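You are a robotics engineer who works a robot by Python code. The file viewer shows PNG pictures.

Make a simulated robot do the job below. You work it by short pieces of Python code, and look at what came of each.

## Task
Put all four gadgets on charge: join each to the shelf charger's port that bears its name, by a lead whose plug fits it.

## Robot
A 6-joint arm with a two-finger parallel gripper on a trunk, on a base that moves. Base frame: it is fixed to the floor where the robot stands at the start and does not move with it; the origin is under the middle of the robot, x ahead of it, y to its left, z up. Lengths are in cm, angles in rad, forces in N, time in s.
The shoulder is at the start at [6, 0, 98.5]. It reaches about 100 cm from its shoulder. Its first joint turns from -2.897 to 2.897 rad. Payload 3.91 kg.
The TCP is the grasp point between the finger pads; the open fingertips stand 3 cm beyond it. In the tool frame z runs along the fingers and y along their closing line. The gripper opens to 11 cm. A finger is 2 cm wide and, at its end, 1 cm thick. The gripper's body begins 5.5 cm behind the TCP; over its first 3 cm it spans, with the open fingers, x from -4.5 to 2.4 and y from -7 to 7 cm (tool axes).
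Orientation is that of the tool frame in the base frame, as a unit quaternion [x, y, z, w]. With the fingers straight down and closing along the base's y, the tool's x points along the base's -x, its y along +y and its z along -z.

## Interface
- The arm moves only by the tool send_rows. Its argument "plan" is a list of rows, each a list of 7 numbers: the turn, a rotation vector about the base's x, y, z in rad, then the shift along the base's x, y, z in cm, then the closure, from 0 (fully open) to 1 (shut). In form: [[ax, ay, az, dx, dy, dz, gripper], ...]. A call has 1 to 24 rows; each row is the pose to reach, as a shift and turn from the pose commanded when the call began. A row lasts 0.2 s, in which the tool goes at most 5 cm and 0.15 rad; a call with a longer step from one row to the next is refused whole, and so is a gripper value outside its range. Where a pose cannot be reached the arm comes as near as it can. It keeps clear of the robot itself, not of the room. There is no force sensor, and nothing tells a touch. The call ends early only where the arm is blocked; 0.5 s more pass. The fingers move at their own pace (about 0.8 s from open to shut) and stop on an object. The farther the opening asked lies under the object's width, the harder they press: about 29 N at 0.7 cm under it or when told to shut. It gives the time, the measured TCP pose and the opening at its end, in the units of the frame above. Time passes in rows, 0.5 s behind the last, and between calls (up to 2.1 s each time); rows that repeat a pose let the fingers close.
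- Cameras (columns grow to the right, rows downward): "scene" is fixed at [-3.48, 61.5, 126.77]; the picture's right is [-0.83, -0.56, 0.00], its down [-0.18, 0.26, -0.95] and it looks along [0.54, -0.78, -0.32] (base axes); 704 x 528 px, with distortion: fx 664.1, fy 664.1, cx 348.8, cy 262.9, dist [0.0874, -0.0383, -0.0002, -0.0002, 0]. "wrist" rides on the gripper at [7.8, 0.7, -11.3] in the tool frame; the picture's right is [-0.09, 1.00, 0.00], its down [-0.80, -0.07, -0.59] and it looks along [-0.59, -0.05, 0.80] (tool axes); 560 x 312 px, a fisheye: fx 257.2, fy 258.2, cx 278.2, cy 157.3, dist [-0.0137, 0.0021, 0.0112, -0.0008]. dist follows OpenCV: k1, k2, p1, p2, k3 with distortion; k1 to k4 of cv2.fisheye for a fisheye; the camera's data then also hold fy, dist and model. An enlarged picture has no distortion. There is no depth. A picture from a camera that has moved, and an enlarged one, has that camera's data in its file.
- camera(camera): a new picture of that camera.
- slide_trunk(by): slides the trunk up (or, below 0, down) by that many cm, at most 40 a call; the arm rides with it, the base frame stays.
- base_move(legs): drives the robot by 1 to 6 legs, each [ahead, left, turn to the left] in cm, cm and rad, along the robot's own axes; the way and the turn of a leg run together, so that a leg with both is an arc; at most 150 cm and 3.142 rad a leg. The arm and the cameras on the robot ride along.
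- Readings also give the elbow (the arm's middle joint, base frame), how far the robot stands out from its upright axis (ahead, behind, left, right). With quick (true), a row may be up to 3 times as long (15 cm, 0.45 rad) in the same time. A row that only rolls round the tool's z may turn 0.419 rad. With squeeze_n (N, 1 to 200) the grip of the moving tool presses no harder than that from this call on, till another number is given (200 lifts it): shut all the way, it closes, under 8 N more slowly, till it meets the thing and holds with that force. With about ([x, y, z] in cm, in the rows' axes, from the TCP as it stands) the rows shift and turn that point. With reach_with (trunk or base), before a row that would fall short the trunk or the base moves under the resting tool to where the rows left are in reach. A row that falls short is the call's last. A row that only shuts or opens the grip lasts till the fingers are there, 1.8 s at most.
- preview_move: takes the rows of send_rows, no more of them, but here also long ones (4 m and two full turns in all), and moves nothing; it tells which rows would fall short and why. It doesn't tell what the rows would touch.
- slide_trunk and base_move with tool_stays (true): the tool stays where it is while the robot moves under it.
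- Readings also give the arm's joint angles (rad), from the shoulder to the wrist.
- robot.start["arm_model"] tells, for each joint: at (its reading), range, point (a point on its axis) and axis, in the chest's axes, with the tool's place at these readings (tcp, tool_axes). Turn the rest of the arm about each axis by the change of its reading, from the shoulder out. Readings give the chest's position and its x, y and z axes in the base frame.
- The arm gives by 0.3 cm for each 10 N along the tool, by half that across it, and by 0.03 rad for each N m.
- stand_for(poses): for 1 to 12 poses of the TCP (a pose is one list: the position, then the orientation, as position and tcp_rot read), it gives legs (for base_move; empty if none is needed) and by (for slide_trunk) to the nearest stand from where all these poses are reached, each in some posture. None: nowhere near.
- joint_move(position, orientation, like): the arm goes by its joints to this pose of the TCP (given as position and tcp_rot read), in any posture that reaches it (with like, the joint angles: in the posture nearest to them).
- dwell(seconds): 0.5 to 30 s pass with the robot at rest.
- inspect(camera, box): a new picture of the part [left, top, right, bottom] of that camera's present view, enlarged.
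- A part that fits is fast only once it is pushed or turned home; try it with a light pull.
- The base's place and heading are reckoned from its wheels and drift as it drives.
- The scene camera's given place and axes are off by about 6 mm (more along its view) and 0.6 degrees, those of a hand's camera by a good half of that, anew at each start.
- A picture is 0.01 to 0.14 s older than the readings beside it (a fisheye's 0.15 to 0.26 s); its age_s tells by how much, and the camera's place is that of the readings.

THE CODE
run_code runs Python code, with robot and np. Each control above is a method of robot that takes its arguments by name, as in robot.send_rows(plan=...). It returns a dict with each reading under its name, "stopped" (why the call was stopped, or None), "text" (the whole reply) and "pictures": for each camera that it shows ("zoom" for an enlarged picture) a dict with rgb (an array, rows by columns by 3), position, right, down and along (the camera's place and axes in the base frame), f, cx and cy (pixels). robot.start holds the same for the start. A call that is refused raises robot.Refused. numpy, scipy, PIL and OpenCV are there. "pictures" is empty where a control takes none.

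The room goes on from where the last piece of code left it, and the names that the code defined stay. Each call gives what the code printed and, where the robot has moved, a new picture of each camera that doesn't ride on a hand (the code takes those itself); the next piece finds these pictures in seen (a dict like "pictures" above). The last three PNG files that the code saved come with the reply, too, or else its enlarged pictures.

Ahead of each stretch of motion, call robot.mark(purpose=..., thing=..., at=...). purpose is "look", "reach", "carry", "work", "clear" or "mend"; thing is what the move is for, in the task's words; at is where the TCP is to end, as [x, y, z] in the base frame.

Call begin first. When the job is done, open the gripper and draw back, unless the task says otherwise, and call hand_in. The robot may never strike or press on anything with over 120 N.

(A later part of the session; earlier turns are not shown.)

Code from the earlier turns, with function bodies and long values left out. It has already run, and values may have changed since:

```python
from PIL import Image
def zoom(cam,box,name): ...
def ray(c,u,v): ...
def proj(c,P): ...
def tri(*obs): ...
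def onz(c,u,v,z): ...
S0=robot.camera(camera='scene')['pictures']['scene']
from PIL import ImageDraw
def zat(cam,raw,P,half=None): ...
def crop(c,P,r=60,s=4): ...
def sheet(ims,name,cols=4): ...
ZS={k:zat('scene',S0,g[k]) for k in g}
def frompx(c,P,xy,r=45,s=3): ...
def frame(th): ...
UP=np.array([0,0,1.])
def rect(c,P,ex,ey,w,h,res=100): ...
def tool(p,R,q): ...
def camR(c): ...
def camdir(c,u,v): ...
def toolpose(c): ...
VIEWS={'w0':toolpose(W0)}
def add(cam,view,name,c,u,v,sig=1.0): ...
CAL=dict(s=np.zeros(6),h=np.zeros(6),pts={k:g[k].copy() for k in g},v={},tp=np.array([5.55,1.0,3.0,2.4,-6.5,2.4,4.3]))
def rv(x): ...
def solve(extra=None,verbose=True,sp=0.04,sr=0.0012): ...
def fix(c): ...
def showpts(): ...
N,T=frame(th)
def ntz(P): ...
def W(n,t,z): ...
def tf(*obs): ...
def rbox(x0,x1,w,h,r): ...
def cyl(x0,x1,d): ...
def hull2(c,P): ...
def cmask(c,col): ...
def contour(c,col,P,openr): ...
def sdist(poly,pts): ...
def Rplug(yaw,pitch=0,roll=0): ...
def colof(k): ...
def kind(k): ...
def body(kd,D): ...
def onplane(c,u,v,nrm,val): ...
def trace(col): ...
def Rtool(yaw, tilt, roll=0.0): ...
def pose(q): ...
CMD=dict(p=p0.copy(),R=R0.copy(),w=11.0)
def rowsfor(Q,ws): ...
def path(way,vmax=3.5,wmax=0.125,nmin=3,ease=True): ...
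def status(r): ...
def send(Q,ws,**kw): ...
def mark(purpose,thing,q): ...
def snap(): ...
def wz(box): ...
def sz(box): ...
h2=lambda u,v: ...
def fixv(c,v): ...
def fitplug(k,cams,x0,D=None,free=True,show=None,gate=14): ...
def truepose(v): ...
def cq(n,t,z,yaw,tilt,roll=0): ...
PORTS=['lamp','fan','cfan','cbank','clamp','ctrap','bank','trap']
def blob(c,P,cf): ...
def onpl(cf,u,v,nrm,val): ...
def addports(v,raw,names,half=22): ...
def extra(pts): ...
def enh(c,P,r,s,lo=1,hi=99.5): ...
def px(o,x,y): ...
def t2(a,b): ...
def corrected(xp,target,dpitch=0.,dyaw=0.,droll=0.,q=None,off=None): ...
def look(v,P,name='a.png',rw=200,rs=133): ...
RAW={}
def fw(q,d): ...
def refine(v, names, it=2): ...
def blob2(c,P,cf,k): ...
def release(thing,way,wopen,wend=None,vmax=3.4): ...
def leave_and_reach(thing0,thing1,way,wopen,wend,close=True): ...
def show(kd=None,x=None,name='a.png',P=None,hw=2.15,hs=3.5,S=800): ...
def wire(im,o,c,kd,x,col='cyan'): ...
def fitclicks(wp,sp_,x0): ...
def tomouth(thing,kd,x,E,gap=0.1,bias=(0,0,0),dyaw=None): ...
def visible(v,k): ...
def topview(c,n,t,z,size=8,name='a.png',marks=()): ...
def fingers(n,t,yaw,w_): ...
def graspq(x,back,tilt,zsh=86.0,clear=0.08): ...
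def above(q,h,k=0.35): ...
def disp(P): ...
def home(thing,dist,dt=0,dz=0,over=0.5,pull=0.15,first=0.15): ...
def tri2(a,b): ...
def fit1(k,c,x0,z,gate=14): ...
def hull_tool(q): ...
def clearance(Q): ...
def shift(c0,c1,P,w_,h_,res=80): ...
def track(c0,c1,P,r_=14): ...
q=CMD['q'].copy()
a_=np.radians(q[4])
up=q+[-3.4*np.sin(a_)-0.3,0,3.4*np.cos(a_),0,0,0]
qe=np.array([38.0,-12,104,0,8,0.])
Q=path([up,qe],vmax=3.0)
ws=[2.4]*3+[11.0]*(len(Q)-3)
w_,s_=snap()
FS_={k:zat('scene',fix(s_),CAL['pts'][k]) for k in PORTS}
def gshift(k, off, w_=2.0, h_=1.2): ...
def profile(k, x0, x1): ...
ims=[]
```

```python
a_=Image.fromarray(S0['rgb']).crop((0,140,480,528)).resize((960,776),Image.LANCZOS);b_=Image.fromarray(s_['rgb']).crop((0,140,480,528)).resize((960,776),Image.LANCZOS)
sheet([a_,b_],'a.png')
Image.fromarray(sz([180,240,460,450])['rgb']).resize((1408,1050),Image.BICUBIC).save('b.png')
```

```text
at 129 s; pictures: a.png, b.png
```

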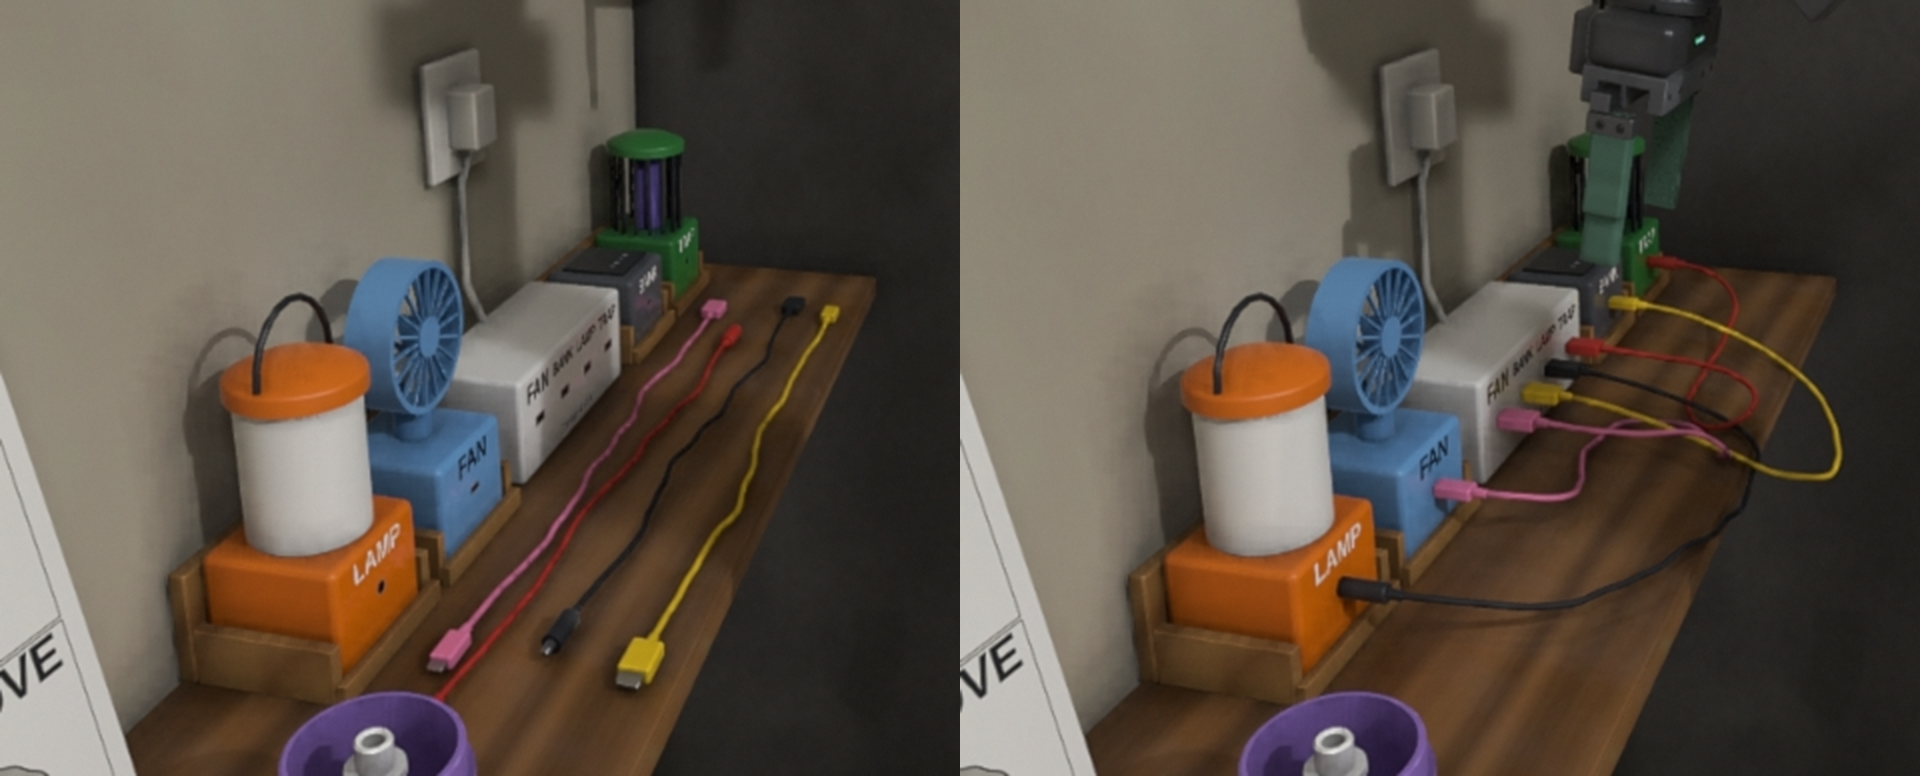

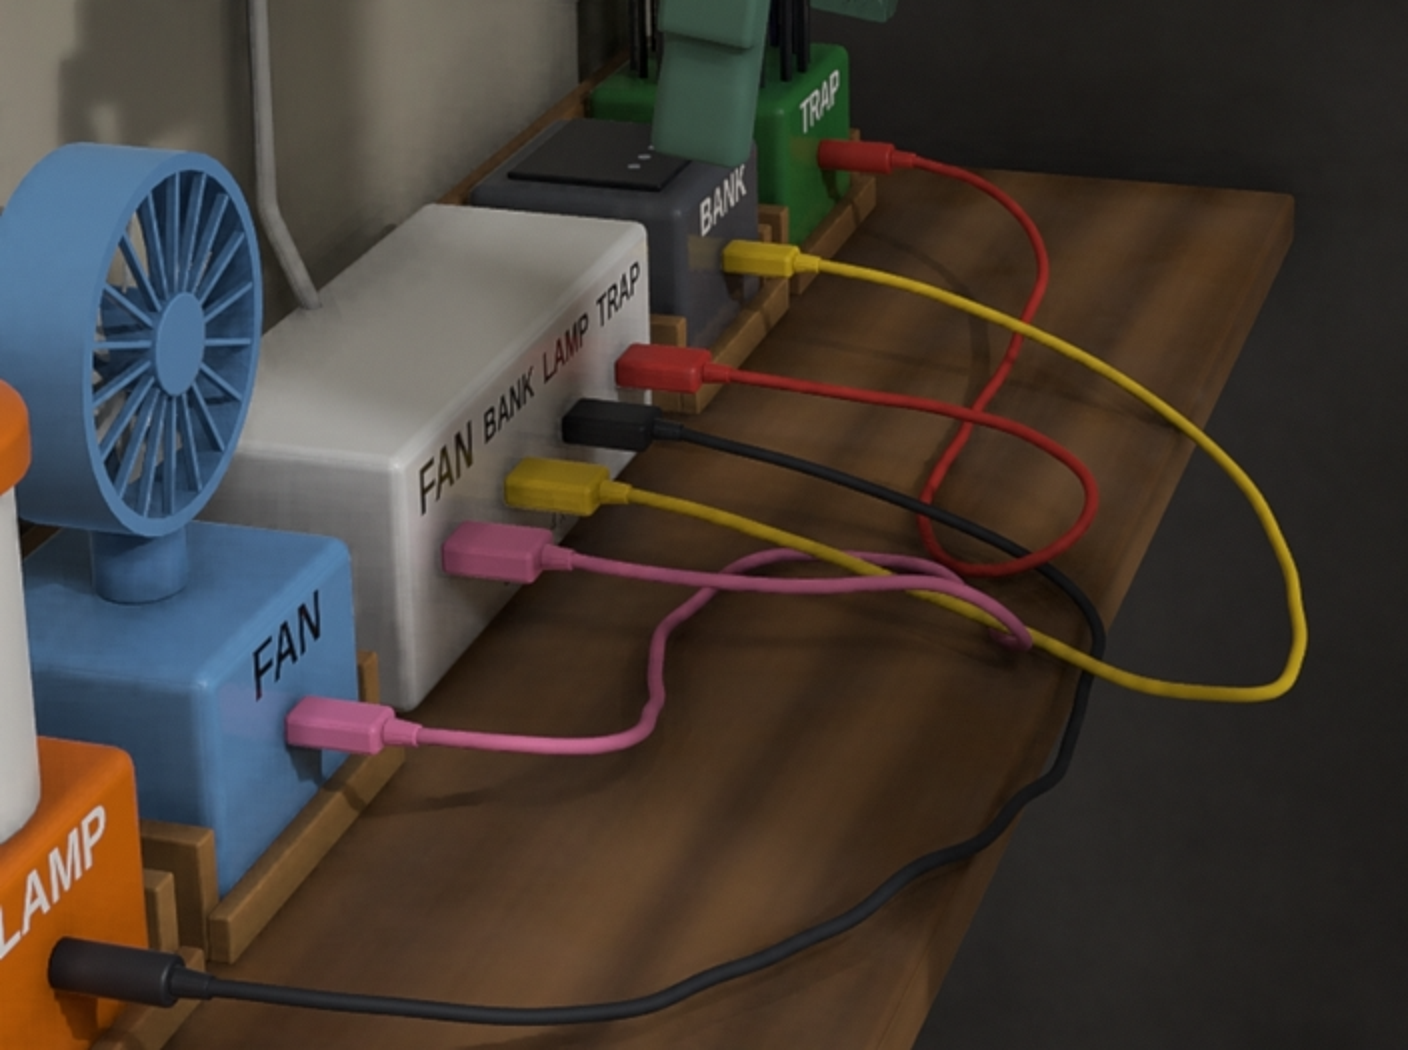

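Request:
hand_in()

```text
Handed in.
```

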